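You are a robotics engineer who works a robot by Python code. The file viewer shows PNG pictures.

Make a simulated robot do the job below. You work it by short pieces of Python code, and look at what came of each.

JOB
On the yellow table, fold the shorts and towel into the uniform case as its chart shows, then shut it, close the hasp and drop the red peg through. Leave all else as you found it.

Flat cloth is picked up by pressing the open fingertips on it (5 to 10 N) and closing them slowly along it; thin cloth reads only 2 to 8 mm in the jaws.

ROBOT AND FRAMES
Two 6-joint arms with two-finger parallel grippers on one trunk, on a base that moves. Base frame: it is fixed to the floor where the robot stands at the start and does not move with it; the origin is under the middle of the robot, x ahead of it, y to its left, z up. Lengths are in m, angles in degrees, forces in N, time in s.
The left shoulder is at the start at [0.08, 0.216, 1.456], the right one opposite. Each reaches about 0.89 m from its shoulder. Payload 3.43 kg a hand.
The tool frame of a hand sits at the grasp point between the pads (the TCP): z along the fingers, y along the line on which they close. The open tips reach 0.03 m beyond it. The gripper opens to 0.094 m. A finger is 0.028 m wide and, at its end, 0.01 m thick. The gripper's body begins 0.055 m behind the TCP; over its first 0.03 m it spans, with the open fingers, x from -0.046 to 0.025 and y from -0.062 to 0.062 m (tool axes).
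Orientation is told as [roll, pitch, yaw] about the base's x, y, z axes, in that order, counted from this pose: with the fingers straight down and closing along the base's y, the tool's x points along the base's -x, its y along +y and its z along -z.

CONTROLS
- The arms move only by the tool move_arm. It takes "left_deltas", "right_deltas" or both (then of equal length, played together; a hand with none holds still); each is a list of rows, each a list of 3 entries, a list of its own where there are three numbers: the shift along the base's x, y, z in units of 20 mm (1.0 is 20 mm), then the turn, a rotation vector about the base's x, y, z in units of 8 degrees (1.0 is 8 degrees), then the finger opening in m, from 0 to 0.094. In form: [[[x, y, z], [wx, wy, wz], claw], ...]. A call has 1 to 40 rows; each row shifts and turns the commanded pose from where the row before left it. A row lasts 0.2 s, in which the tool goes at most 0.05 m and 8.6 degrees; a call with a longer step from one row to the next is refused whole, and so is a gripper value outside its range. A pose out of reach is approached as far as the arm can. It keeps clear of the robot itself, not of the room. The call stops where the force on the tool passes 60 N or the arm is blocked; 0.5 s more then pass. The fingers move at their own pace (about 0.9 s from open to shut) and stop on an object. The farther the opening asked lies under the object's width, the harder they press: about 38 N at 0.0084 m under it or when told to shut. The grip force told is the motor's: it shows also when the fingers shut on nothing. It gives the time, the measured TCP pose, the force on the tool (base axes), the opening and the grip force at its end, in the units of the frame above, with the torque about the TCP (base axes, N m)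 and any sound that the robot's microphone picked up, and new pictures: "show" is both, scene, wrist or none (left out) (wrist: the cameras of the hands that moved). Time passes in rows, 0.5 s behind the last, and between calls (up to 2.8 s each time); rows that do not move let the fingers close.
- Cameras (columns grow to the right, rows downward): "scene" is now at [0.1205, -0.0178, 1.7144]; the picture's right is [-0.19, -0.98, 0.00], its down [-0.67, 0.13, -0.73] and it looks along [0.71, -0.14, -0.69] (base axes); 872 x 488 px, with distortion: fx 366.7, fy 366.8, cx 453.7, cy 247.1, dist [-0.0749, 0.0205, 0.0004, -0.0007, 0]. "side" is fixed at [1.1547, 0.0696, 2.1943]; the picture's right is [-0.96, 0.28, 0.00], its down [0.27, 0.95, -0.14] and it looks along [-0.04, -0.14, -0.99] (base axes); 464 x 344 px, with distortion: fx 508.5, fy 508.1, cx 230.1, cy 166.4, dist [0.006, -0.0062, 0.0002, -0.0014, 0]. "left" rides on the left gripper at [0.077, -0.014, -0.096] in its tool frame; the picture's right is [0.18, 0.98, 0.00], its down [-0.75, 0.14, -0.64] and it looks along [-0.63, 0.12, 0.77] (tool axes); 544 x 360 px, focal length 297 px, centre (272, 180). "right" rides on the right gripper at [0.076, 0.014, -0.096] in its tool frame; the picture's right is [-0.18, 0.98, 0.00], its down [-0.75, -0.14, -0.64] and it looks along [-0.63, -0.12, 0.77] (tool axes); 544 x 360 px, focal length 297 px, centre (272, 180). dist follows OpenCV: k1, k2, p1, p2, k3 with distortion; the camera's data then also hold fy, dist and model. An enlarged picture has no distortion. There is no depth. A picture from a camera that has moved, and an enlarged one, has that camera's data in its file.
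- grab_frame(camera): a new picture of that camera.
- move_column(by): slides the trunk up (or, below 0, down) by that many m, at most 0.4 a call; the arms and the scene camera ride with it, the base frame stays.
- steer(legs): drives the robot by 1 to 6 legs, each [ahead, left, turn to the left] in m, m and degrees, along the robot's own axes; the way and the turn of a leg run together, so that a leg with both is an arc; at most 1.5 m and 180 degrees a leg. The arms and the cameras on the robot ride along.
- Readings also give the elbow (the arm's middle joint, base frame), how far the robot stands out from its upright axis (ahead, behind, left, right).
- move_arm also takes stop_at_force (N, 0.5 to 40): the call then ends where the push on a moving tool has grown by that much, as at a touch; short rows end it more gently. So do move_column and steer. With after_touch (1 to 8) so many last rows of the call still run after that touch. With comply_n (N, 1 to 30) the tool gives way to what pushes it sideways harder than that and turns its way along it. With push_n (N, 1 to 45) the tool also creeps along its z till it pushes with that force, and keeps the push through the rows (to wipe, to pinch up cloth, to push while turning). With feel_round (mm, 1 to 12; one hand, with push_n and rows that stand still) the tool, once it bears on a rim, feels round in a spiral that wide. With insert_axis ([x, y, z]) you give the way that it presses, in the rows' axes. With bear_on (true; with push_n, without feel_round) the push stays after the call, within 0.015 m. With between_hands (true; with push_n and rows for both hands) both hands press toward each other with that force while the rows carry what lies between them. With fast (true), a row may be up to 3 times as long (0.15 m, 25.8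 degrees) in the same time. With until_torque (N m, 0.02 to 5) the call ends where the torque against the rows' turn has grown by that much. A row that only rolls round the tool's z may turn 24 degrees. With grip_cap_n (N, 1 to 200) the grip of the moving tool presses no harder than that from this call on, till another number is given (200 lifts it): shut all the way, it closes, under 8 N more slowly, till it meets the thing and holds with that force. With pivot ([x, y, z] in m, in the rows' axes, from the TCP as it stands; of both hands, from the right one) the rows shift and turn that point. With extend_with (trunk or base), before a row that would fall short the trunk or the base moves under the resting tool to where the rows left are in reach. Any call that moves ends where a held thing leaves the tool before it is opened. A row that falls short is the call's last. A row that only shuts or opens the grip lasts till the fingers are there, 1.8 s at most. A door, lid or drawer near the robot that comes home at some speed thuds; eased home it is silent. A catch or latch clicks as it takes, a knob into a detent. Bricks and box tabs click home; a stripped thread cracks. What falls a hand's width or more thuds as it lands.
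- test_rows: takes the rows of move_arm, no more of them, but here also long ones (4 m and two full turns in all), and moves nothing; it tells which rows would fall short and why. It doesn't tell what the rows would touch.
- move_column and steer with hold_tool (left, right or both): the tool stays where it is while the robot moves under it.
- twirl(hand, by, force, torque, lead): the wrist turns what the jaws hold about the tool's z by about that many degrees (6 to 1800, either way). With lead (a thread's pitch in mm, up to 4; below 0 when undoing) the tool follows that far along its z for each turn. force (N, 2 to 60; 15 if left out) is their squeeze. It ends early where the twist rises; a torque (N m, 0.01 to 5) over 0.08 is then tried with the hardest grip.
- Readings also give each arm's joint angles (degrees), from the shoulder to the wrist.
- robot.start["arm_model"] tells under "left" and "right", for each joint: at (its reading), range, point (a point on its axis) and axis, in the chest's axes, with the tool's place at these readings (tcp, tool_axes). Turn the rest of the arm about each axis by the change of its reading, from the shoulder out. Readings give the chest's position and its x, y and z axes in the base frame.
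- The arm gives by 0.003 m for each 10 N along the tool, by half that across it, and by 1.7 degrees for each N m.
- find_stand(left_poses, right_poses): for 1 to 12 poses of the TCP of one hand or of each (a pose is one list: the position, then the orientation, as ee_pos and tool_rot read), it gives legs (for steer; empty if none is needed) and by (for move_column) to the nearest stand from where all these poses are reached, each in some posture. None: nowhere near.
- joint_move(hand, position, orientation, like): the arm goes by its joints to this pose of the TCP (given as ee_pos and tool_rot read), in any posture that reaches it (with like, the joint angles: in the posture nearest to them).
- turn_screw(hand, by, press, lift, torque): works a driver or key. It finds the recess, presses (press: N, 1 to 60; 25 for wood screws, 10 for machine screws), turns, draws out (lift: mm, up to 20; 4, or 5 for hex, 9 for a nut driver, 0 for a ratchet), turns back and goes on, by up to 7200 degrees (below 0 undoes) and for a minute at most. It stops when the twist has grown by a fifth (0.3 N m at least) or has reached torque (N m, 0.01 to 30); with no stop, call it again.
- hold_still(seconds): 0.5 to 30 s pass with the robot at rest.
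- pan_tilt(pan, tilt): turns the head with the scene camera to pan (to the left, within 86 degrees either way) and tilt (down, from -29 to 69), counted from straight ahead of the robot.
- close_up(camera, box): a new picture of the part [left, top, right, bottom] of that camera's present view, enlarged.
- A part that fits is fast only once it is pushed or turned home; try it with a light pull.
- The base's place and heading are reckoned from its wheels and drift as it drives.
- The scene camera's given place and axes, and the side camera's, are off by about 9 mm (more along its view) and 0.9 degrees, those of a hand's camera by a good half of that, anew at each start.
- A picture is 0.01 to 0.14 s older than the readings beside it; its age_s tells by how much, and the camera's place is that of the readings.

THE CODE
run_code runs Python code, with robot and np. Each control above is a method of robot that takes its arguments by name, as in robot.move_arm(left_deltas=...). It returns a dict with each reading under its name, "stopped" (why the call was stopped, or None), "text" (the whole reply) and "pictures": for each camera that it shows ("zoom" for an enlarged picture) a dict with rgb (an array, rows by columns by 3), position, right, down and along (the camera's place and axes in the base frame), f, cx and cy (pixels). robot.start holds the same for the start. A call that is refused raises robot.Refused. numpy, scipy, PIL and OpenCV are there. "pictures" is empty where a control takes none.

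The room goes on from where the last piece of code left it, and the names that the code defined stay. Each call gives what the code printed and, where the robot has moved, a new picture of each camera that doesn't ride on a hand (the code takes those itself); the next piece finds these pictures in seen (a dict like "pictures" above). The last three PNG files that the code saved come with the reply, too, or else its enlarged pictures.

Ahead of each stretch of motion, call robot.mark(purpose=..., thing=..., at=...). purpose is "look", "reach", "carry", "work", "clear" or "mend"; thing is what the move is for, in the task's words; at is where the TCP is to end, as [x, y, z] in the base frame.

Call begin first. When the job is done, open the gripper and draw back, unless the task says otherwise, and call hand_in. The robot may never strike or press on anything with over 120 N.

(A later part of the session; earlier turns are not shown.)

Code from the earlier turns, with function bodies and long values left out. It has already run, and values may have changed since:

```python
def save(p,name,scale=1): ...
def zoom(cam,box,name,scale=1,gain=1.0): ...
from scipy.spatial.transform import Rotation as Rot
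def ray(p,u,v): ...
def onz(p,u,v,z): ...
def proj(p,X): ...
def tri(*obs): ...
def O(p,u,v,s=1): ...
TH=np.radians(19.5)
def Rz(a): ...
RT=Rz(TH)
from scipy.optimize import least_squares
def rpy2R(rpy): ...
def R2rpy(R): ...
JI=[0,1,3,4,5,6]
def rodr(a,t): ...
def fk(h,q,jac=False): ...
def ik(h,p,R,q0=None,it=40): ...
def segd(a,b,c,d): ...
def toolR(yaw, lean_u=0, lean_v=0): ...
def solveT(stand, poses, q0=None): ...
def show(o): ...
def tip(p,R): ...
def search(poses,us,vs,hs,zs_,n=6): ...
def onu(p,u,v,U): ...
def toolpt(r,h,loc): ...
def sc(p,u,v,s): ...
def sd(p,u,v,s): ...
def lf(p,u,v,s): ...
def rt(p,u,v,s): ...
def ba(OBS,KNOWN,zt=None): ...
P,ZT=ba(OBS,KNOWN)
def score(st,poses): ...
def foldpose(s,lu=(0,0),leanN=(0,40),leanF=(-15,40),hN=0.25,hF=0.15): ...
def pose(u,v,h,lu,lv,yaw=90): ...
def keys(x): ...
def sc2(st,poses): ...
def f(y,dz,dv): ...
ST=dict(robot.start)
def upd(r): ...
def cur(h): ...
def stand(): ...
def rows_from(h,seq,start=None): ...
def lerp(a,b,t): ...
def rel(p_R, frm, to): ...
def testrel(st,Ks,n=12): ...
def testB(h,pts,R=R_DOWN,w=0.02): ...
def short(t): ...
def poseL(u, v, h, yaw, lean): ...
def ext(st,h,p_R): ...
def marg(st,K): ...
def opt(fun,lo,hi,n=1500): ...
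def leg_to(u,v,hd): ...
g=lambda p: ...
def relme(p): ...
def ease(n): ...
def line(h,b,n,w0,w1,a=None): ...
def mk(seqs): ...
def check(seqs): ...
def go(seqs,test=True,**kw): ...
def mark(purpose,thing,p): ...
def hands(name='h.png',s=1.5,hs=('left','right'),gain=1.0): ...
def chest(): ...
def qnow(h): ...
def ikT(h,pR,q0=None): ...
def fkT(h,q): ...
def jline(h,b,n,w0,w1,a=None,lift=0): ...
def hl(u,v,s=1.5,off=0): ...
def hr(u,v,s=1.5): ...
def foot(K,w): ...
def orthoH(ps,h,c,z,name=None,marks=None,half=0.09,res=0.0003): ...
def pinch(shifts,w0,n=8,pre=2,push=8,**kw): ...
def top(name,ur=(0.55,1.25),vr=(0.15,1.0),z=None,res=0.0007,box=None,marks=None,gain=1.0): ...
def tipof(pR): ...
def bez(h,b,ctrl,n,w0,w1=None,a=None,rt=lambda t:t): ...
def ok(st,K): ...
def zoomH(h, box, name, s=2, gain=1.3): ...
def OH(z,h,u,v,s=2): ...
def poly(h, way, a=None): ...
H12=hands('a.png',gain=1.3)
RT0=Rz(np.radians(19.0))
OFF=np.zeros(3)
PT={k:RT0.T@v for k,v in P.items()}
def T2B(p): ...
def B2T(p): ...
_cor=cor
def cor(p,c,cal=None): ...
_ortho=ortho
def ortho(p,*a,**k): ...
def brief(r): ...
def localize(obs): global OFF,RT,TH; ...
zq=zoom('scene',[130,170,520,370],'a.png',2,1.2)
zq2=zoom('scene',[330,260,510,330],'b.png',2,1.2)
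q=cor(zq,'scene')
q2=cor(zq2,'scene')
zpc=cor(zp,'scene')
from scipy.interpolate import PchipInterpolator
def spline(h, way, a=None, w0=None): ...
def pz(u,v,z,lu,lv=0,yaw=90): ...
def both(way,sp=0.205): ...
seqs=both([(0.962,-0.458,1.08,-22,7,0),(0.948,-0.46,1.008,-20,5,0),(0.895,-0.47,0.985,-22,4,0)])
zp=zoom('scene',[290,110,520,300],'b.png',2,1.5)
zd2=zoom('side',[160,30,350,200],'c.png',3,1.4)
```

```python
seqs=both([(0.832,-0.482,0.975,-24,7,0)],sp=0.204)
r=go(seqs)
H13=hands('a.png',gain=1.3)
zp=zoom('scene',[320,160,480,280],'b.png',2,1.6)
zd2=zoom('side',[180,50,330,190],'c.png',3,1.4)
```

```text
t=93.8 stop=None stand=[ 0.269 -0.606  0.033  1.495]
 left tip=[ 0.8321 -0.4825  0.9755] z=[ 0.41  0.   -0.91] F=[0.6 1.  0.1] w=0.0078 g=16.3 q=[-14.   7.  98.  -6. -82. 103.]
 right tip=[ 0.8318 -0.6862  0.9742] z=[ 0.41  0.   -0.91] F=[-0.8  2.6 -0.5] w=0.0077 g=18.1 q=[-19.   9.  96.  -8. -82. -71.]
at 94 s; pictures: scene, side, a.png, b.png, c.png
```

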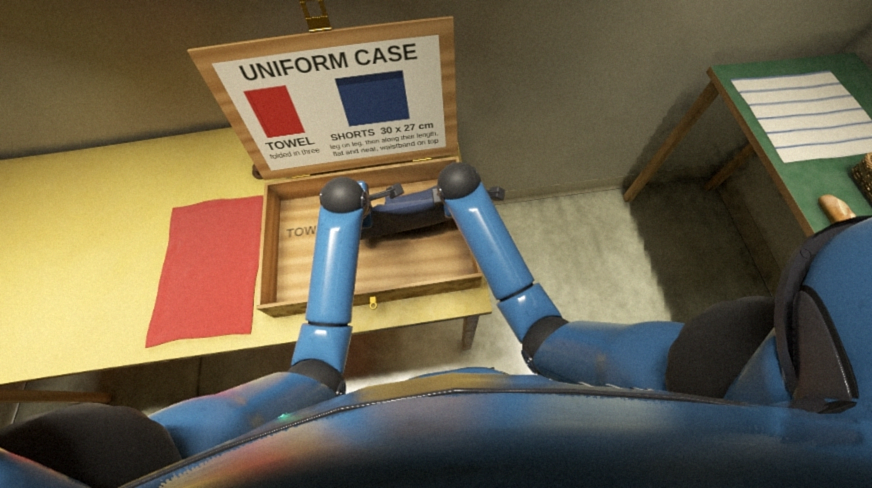

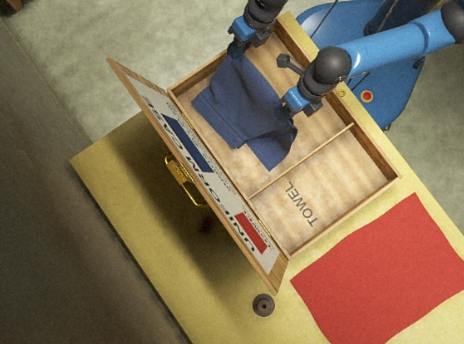

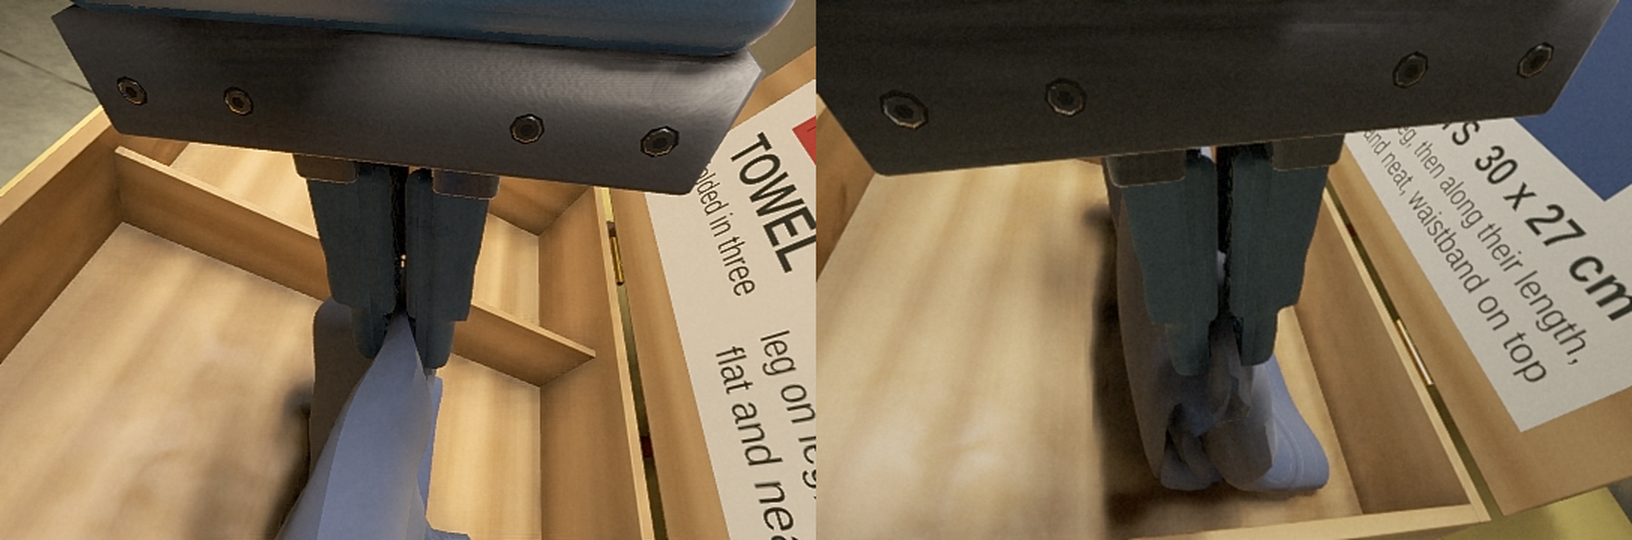

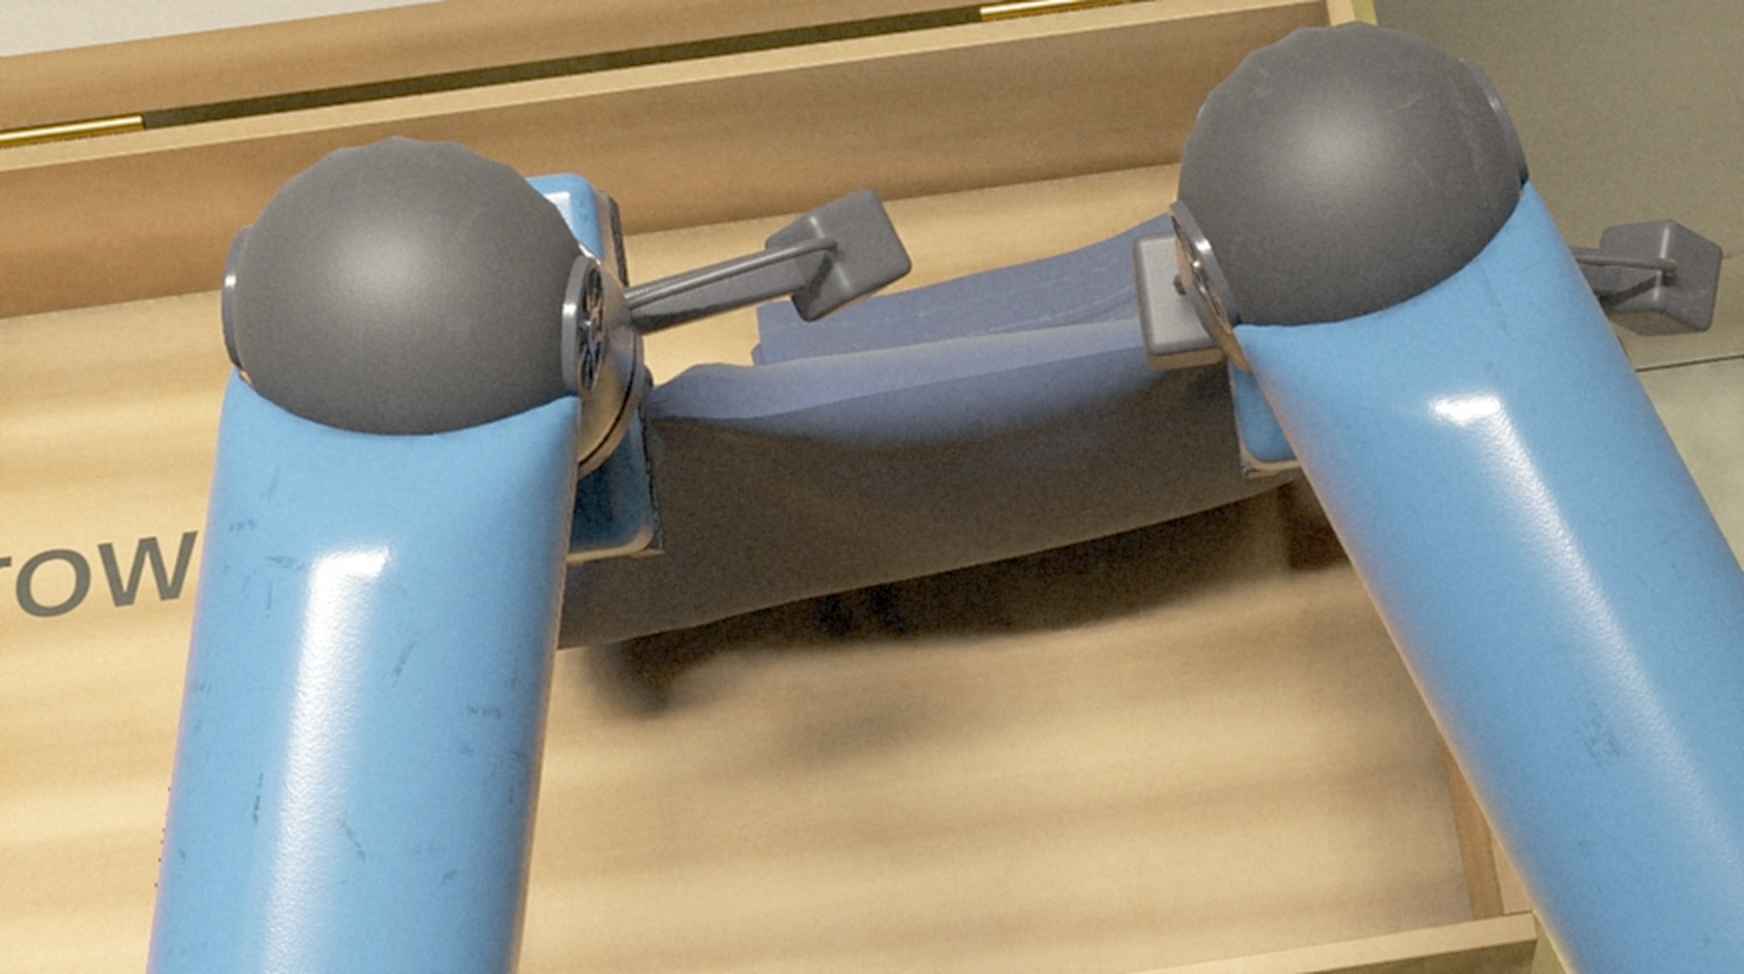

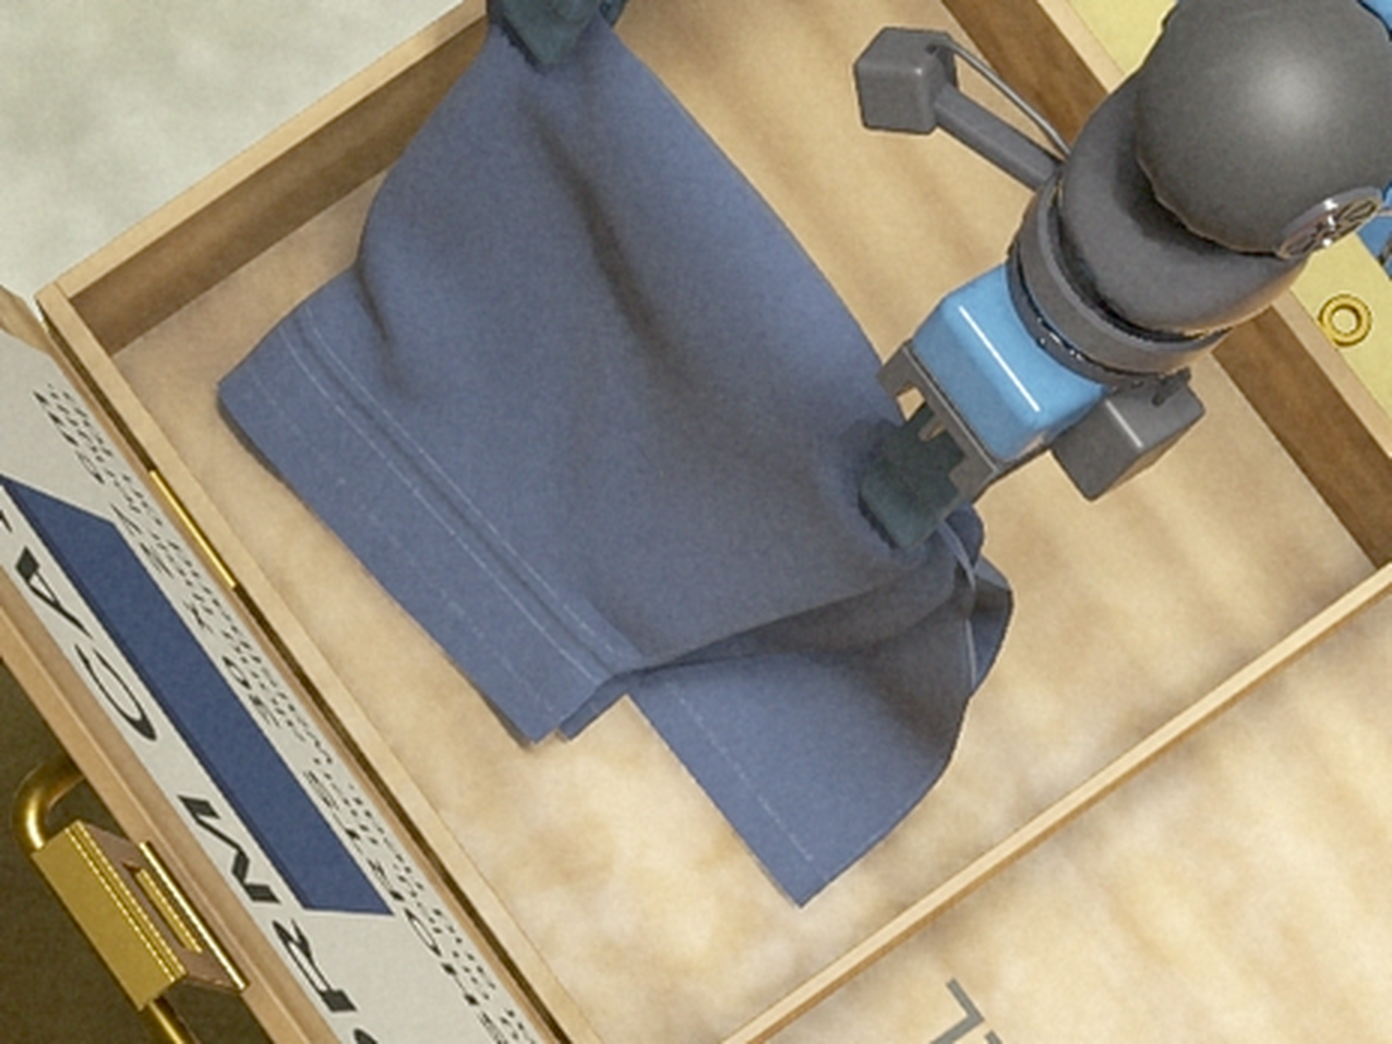

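```python
seqs=both([(0.785,-0.482,0.905,-23,5,0),(0.735,-0.481,0.848,-19,6,0)],sp=0.205)
r=go(seqs)
H13=hands('a.png',gain=1.3)
zp=zoom('scene',[320,160,510,310],'b.png',2,1.4)
zd2=zoom('side',[180,30,350,190],'c.png',3,1.4)
```

```text
t=96.6 stop=None stand=[ 0.269 -0.606  0.033  1.495]
 left tip=[ 0.735  -0.4806  0.8475] z=[ 0.33  0.   -0.95] F=[ 0.4 -0.3  2.2] w=0.0077 g=15.9 q=[-16.  -4.  90.  -6. -67. 108.]
 right tip=[ 0.7348 -0.6856  0.8481] z=[ 0.33  0.   -0.94] F=[0.7 2.  1.1] w=0.0076 g=18.6 q=[-24.  -2.  88.  -8. -68. -64.]
at 97 s; pictures: scene, side, a.png, b.png, c.png
```

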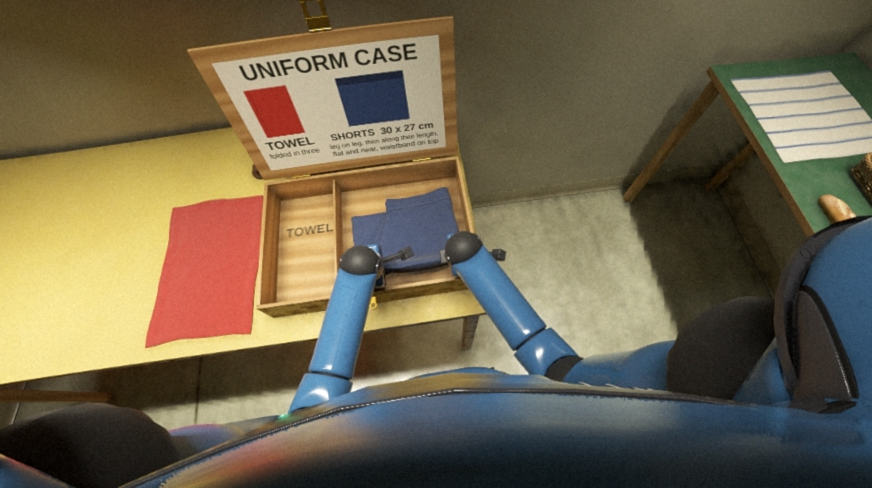

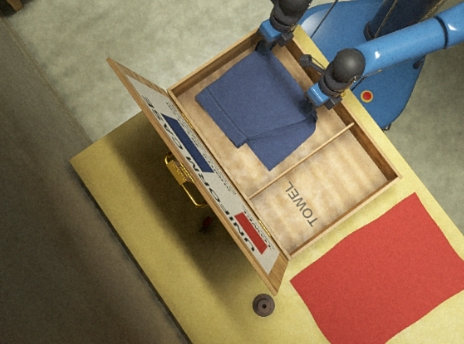

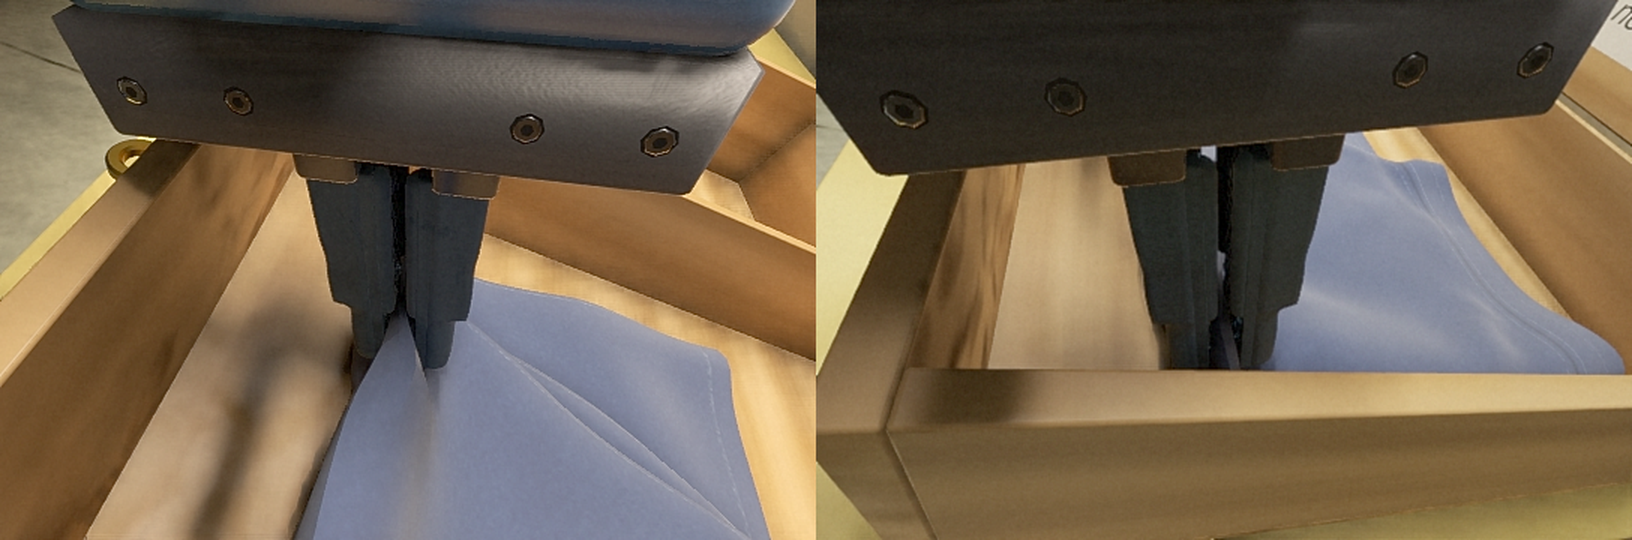

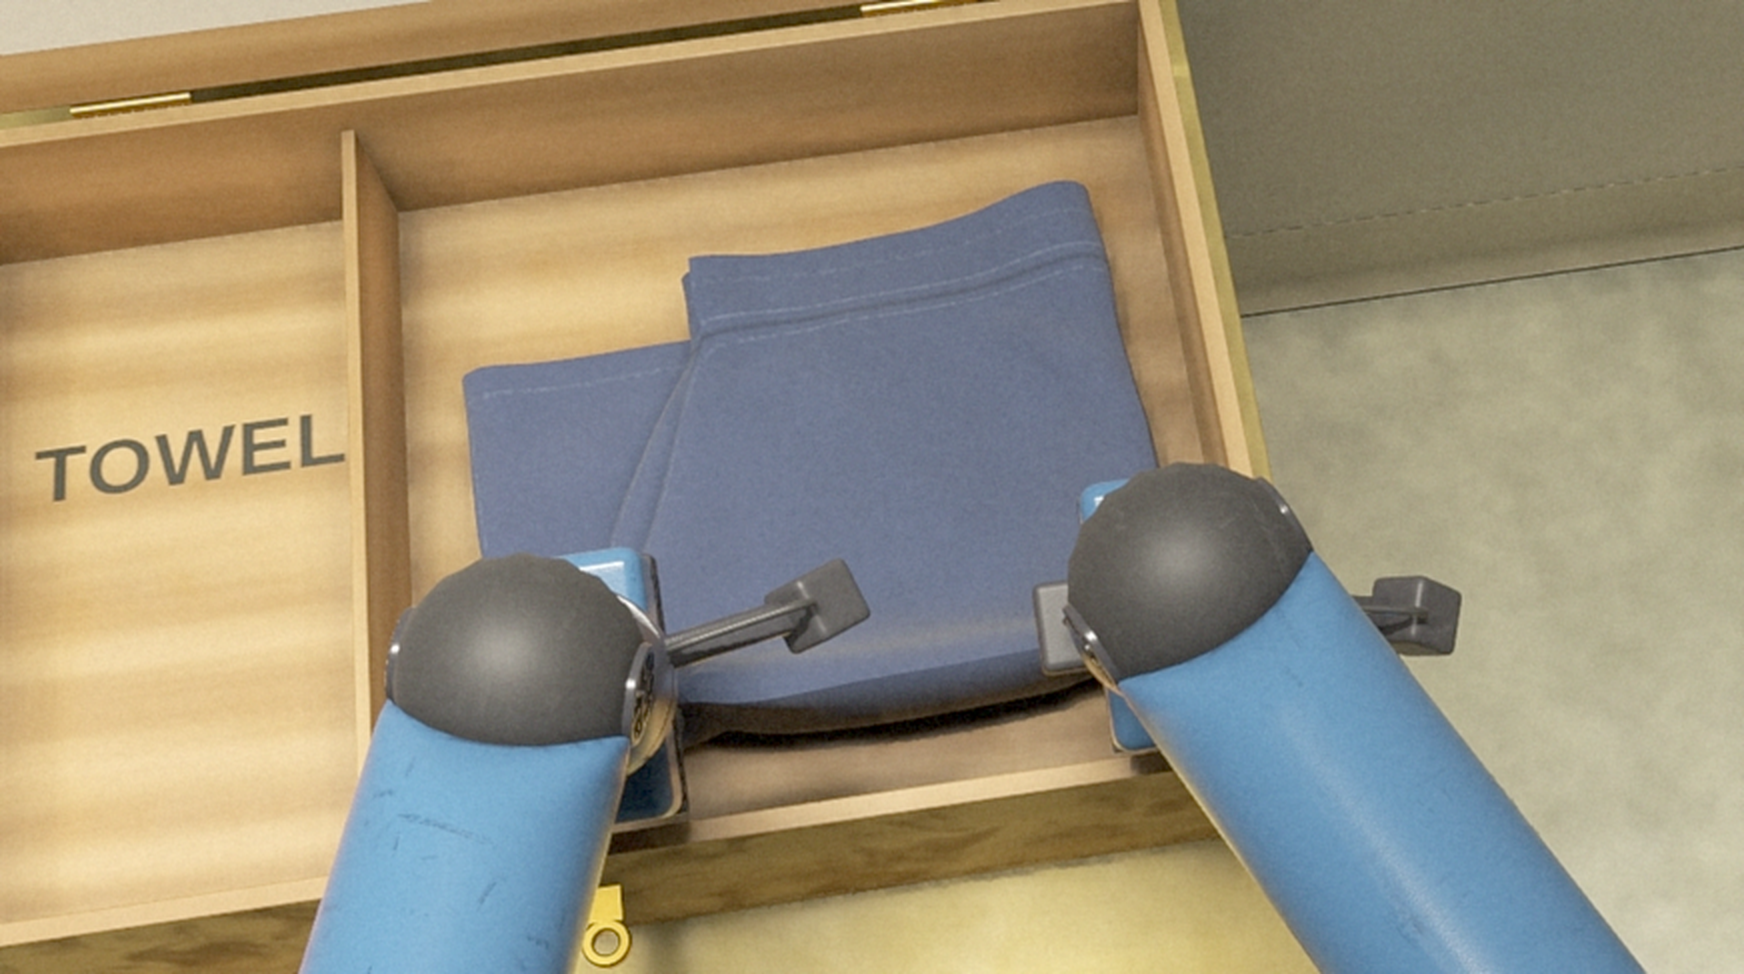

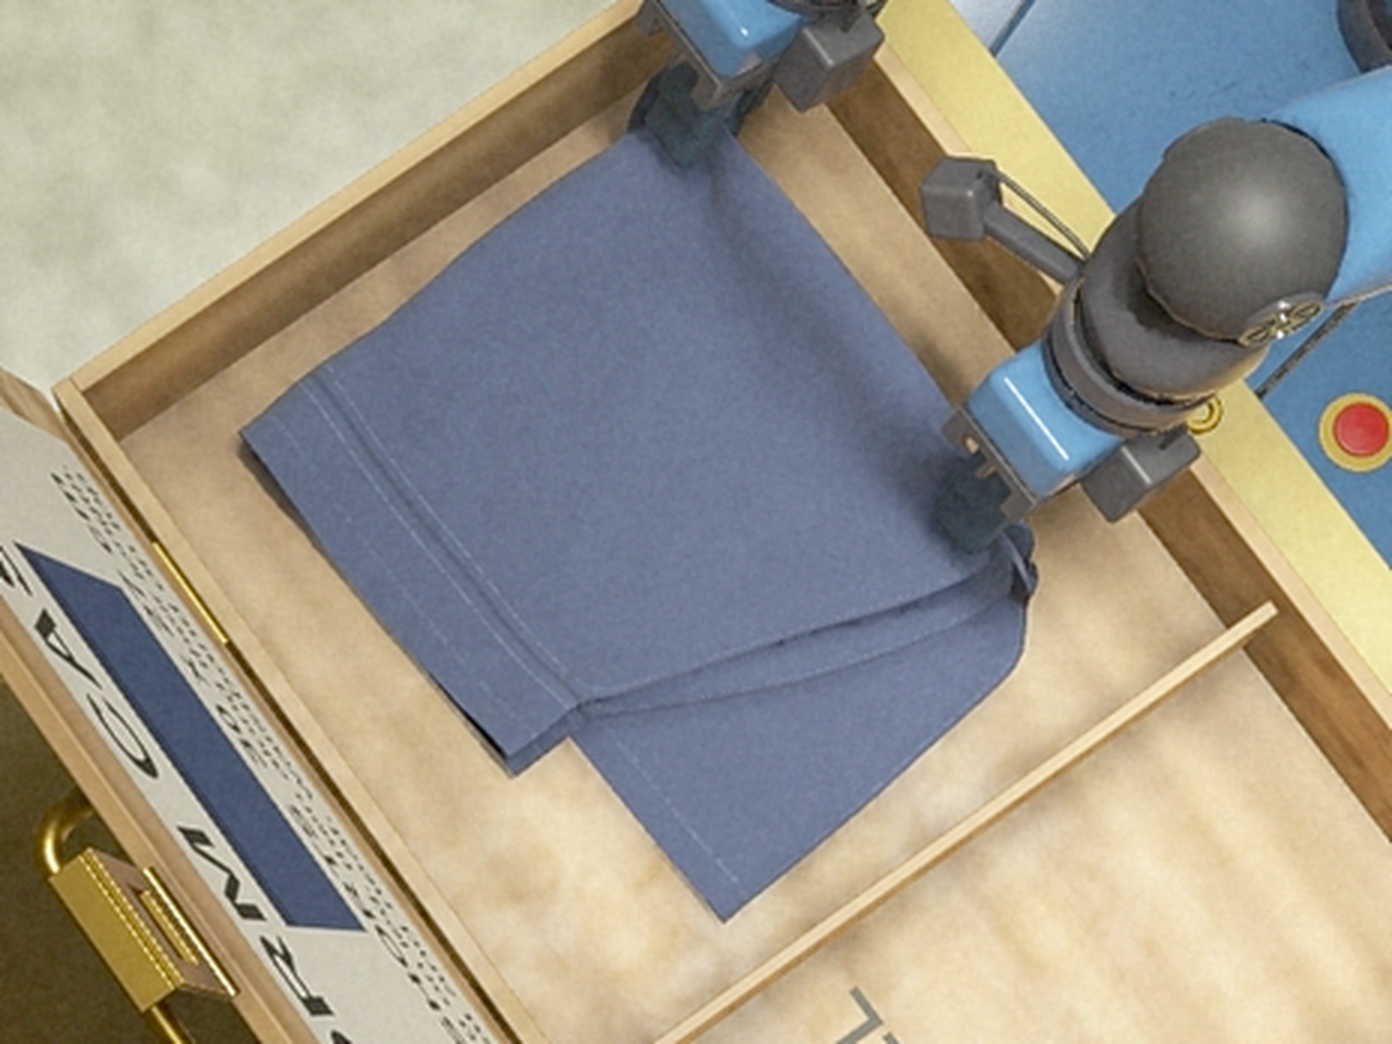

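```python
def tw(u,h,lu,vl=0.105,vr=-0.09): return {'left':pose(u,vl,h,lu,0,0),'right':pose(u,vr,h,lu,0,0)}
for u0,z in [(0.30,1.40),(0.33,1.40),(0.33,1.45),(0.36,1.42),(0.33,1.35),(0.36,1.37)]:
    st_=(u0,0.01,0,z);out=[]
    for u,h,ls in [(0.63,0.005,(-25,-15,0)),(0.76,0.13,(-15,0,10)),(0.88,0.02,(15,25,35)),(1.035,0.005,(-20,-10,0)),(0.90,0.13,(-30,-15)),(0.775,0.02,(-35,))]:
        out.append('%.2f:'%u+','.join('%d'%l for l in ls if marg(st_,tw(u,h,l))[0]>0.2))
    print(u0,z,out,short(testrel(st_,[tw(0.63,0.04,-10),tw(0.63,0.0,-10)],10))[:90])
_=top('a.png',ur=(0.55,1.15),vr=(-0.25,0.25),z=ZT+0.001,res=0.0006)
```

```text
0.3 1.4 ['0.63:-25,-15,0', '0.76:-15', '0.88:15', '1.03:', '0.90:-30,-15', '0.78:-35'] every row is in reach
0.33 1.4 ['0.63:-25,-15,0', '0.76:-15', '0.88:15', '1.03:-20', '0.90:-30,-15', '0.78:-35'] every row is in reach
0.33 1.45 ['0.63:-25,-15,0', '0.76:-15,0', '0.88:', '1.03:', '0.90:-30,-15', '0.78:-35'] every row is in reach
0.36 1.42 ['0.63:-25,-15,0', '0.76:-15', '0.88:15', '1.03:-20', '0.90:-30,-15', '0.78:-35'] every row is in reach
0.33 1.35 ['0.63:-25,-15,0', '0.76:', '0.88:15,25', '1.03:-20,-10', '0.90:-30,-15', '0.78:-35'] every row is in reach
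0.36 1.37 ['0.63:-25,-15,0', '0.76:-15', '0.88:15,25', '1.03:-20,-10', '0.90:-30,-15', '0.78:-35'] every row is in reach
at 97 s; pictures: scene, side, a.png
```

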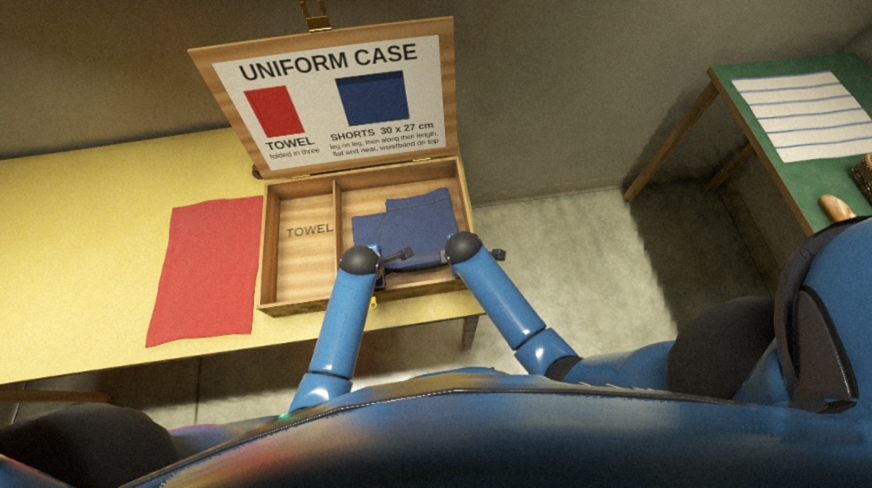

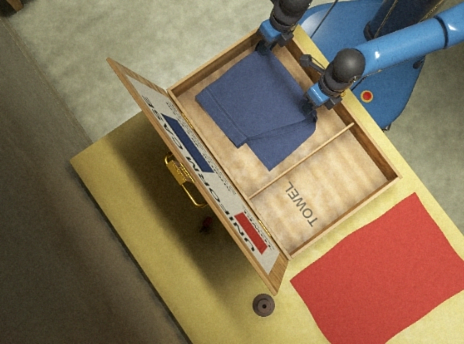

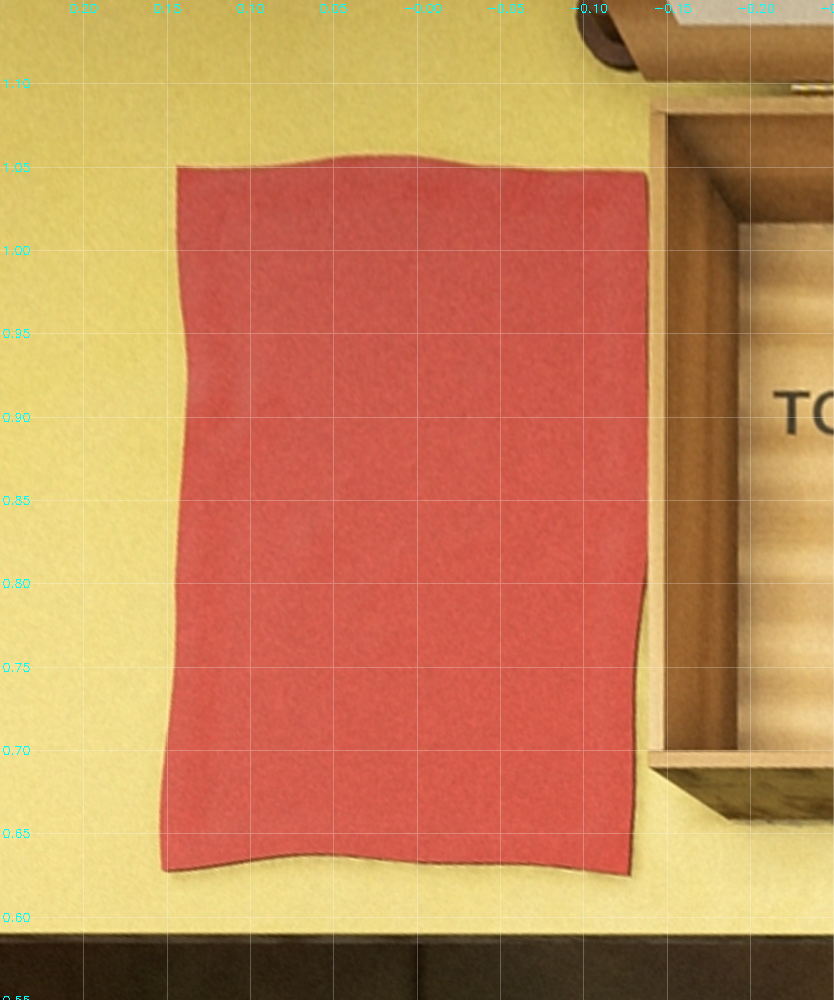

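```python
me=stand();stC=(0.36,0.01,0,1.37)
KT={'left':pose(0.634,0.112,0.04,-15,0,0),'right':pose(0.634,-0.09,0.04,-15,0,0)}
PRE={h:rel(KT[h],stC,me) for h in KT}
seqs={}
for h,v in (('left',-0.481),('right',-0.686)):
    seqs[h]=spline(h,[(pz(0.735,v,0.848,-19),3,0.028),(pz(0.730,v,0.865,-15),3,0.028),(pz(0.715,v,0.93,-10),4,0.035),(PRE[h],12,0.05)],w0=0.012)
mark('clear','shorts',PRE['right'][0])
r=go(seqs)
zp=zoom('scene',[320,160,510,310],'b.png',2,1.4)
zd2=zoom('side',[180,30,350,190],'c.png',3,1.4)
_=ortho(cor(zd2,'side'),0.822,(0.64,1.04),(-0.76,-0.34),0.0005,'a.png',0.02)
```

```text
Traceback (most recent call last):
  File "code62", line 9, in <module>
    r=go(seqs)
  File "code25", line 13, in go
    return brief(robot.move_arm(**mk(seqs),**kw))
                 ~~~~~~~~~~~~~~^^^^^^^^^^^^^^^^^
Refused: row 18 steps farther than a row can; nothing moved
at 97 s; pictures: scene, side
```

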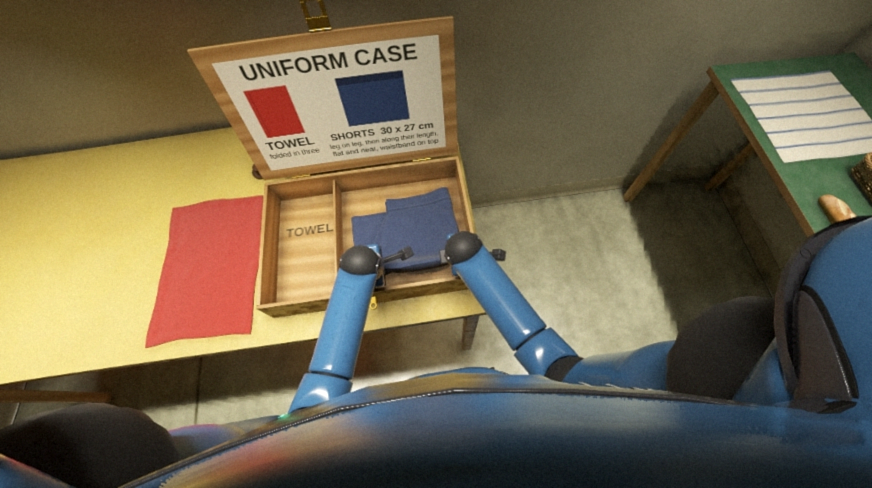

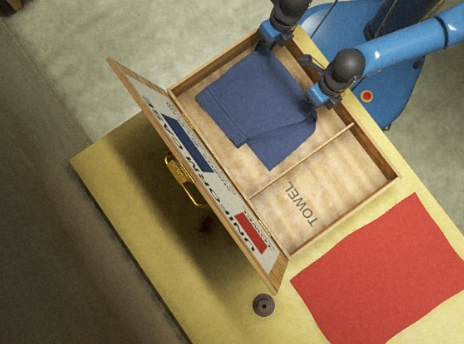

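```python
seqs={}
for h,v in (('left',-0.481),('right',-0.686)):
    seqs[h]=spline(h,[(pz(0.735,v,0.848,-19),3,0.028),(pz(0.730,v,0.865,-15),3,0.028),(pz(0.712,v,0.935,-10),4,0.035),(pz(0.68,v-0.004,0.955,-11),2,0.04)],w0=0.012)
mark('clear','shorts',seqs['right'][-1][0])
r=go(seqs)
zp=zoom('scene',[320,160,510,310],'b.png',2,1.4)
zd2=zoom('side',[180,30,350,190],'c.png',3,1.4)
_=ortho(cor(zd2,'side'),0.822,(0.64,1.04),(-0.76,-0.34),0.0005,'a.png',0.02)
```

```text
t=100.7 stop=None stand=[ 0.269 -0.606  0.033  1.495]
 left tip=[ 0.6798 -0.4841  0.9542] z=[ 0.19 -0.   -0.98] F=[-0.6 -0.8  1.7] w=0.0407 g=0.0 q=[-18.  -8. 114.  -3. -96. 108.]
 right tip=[ 0.6804 -0.69    0.955 ] z=[ 0.18 -0.   -0.98] F=[-1.8  1.4  1.3] w=0.0406 g=0.2 q=[-24.  -6. 112.  -4. -97. -66.]
at 101 s; pictures: scene, side, b.png, c.png, a.png
```

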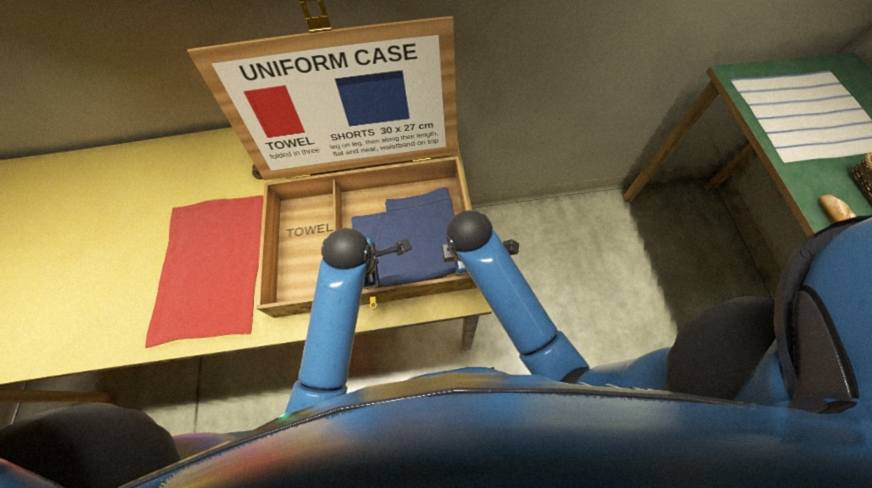

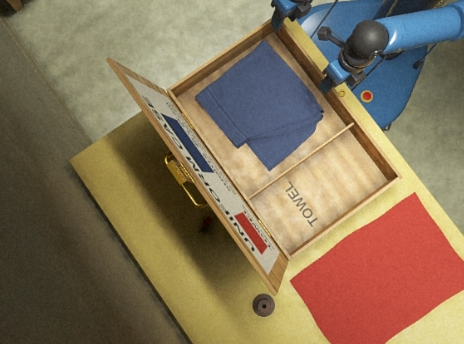

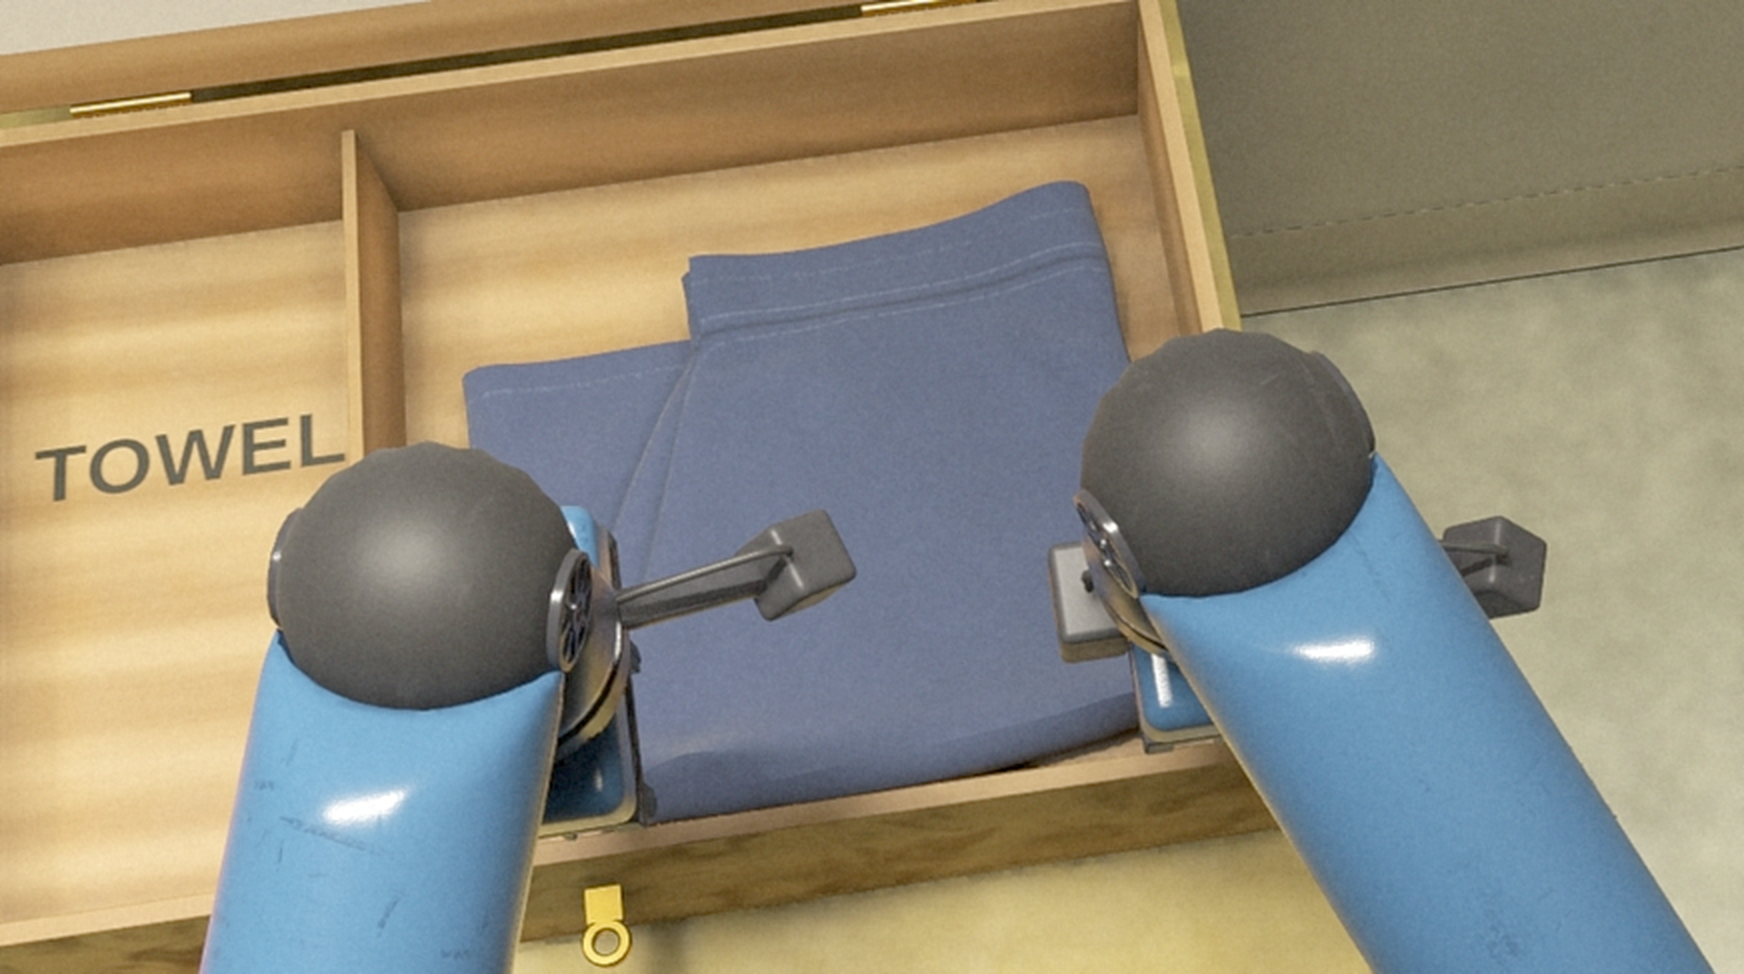

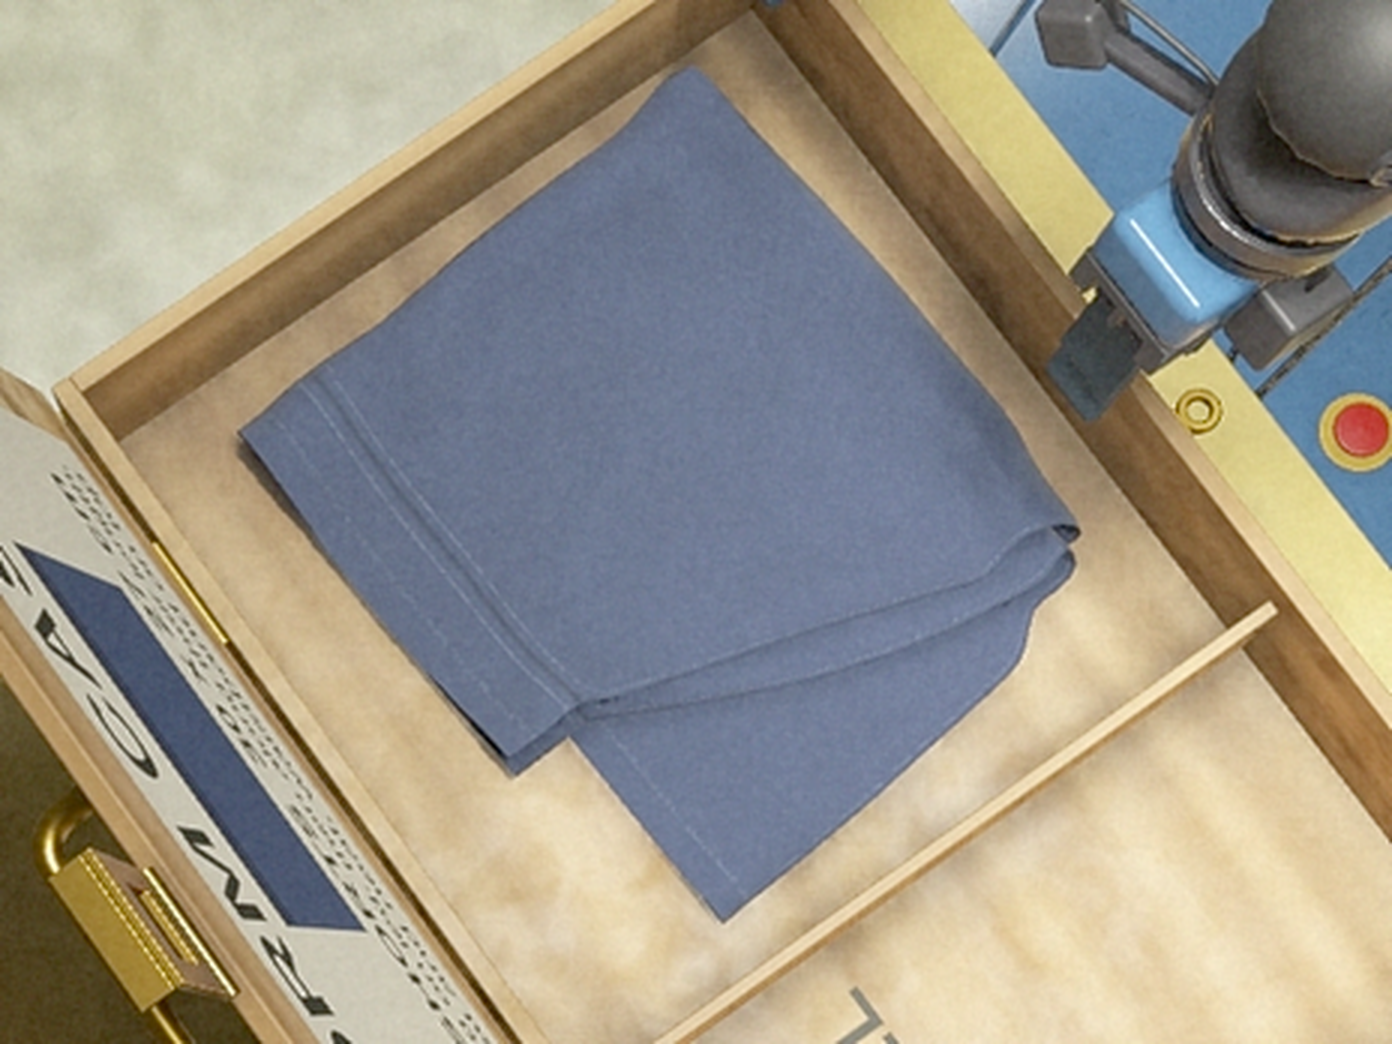

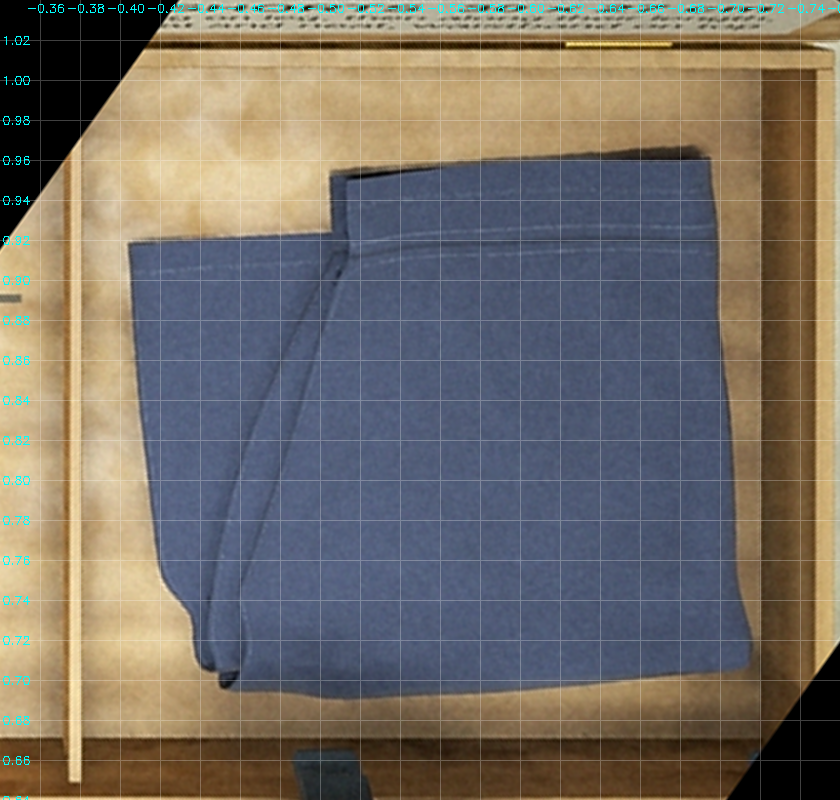

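```python
mark('reach','towel',KT['right'][0])
r=go({h:line(h,PRE[h],14,0.04,0.05) for h in PRE})
leg=leg_to(*stC[:3]);print(leg)
r=brief(robot.steer(legs=[leg]))
zq=zoom('scene',[250,100,760,380],'a.png',2,1.2)
```

```text
t=104.1 stop=None stand=[ 0.269 -0.606  0.033  1.495]
 left tip=[ 0.5433 -0.5039  0.964 ] z=[ 0.26 -0.   -0.97] F=[0.9 0.9 1. ] w=0.0508 g=0.0 q=[-41. -29. 131. -10. -91.  40.]
 right tip=[ 0.5432 -0.7049  0.9633] z=[ 0.26 -0.   -0.97] F=[-3.  -0.4  1. ] w=0.0506 g=0.0 q=[-42. -29. 131. -10. -91.  41.] 
[0.09129037824978457, 0.6155850525031973, -0.03340253796162784]
t=107.8 stop=None stand=[0.354 0.005 0.233 1.495]
 left tip=[0.6314 0.1087 0.9637] z=[ 0.26 -0.   -0.97] F=[0.  1.  1.8] w=0.0508 g=0.0 q=[-41. -29. 131. -10. -91.  40.]
 right tip=[ 0.6308 -0.0923  0.9633] z=[ 0.26 -0.01 -0.97] F=[-1.8  0.8  0.4] w=0.0506 g=0.0 q=[-42. -29. 131. -10. -91.  41.]
at 108 s; pictures: scene, side, a.png
```

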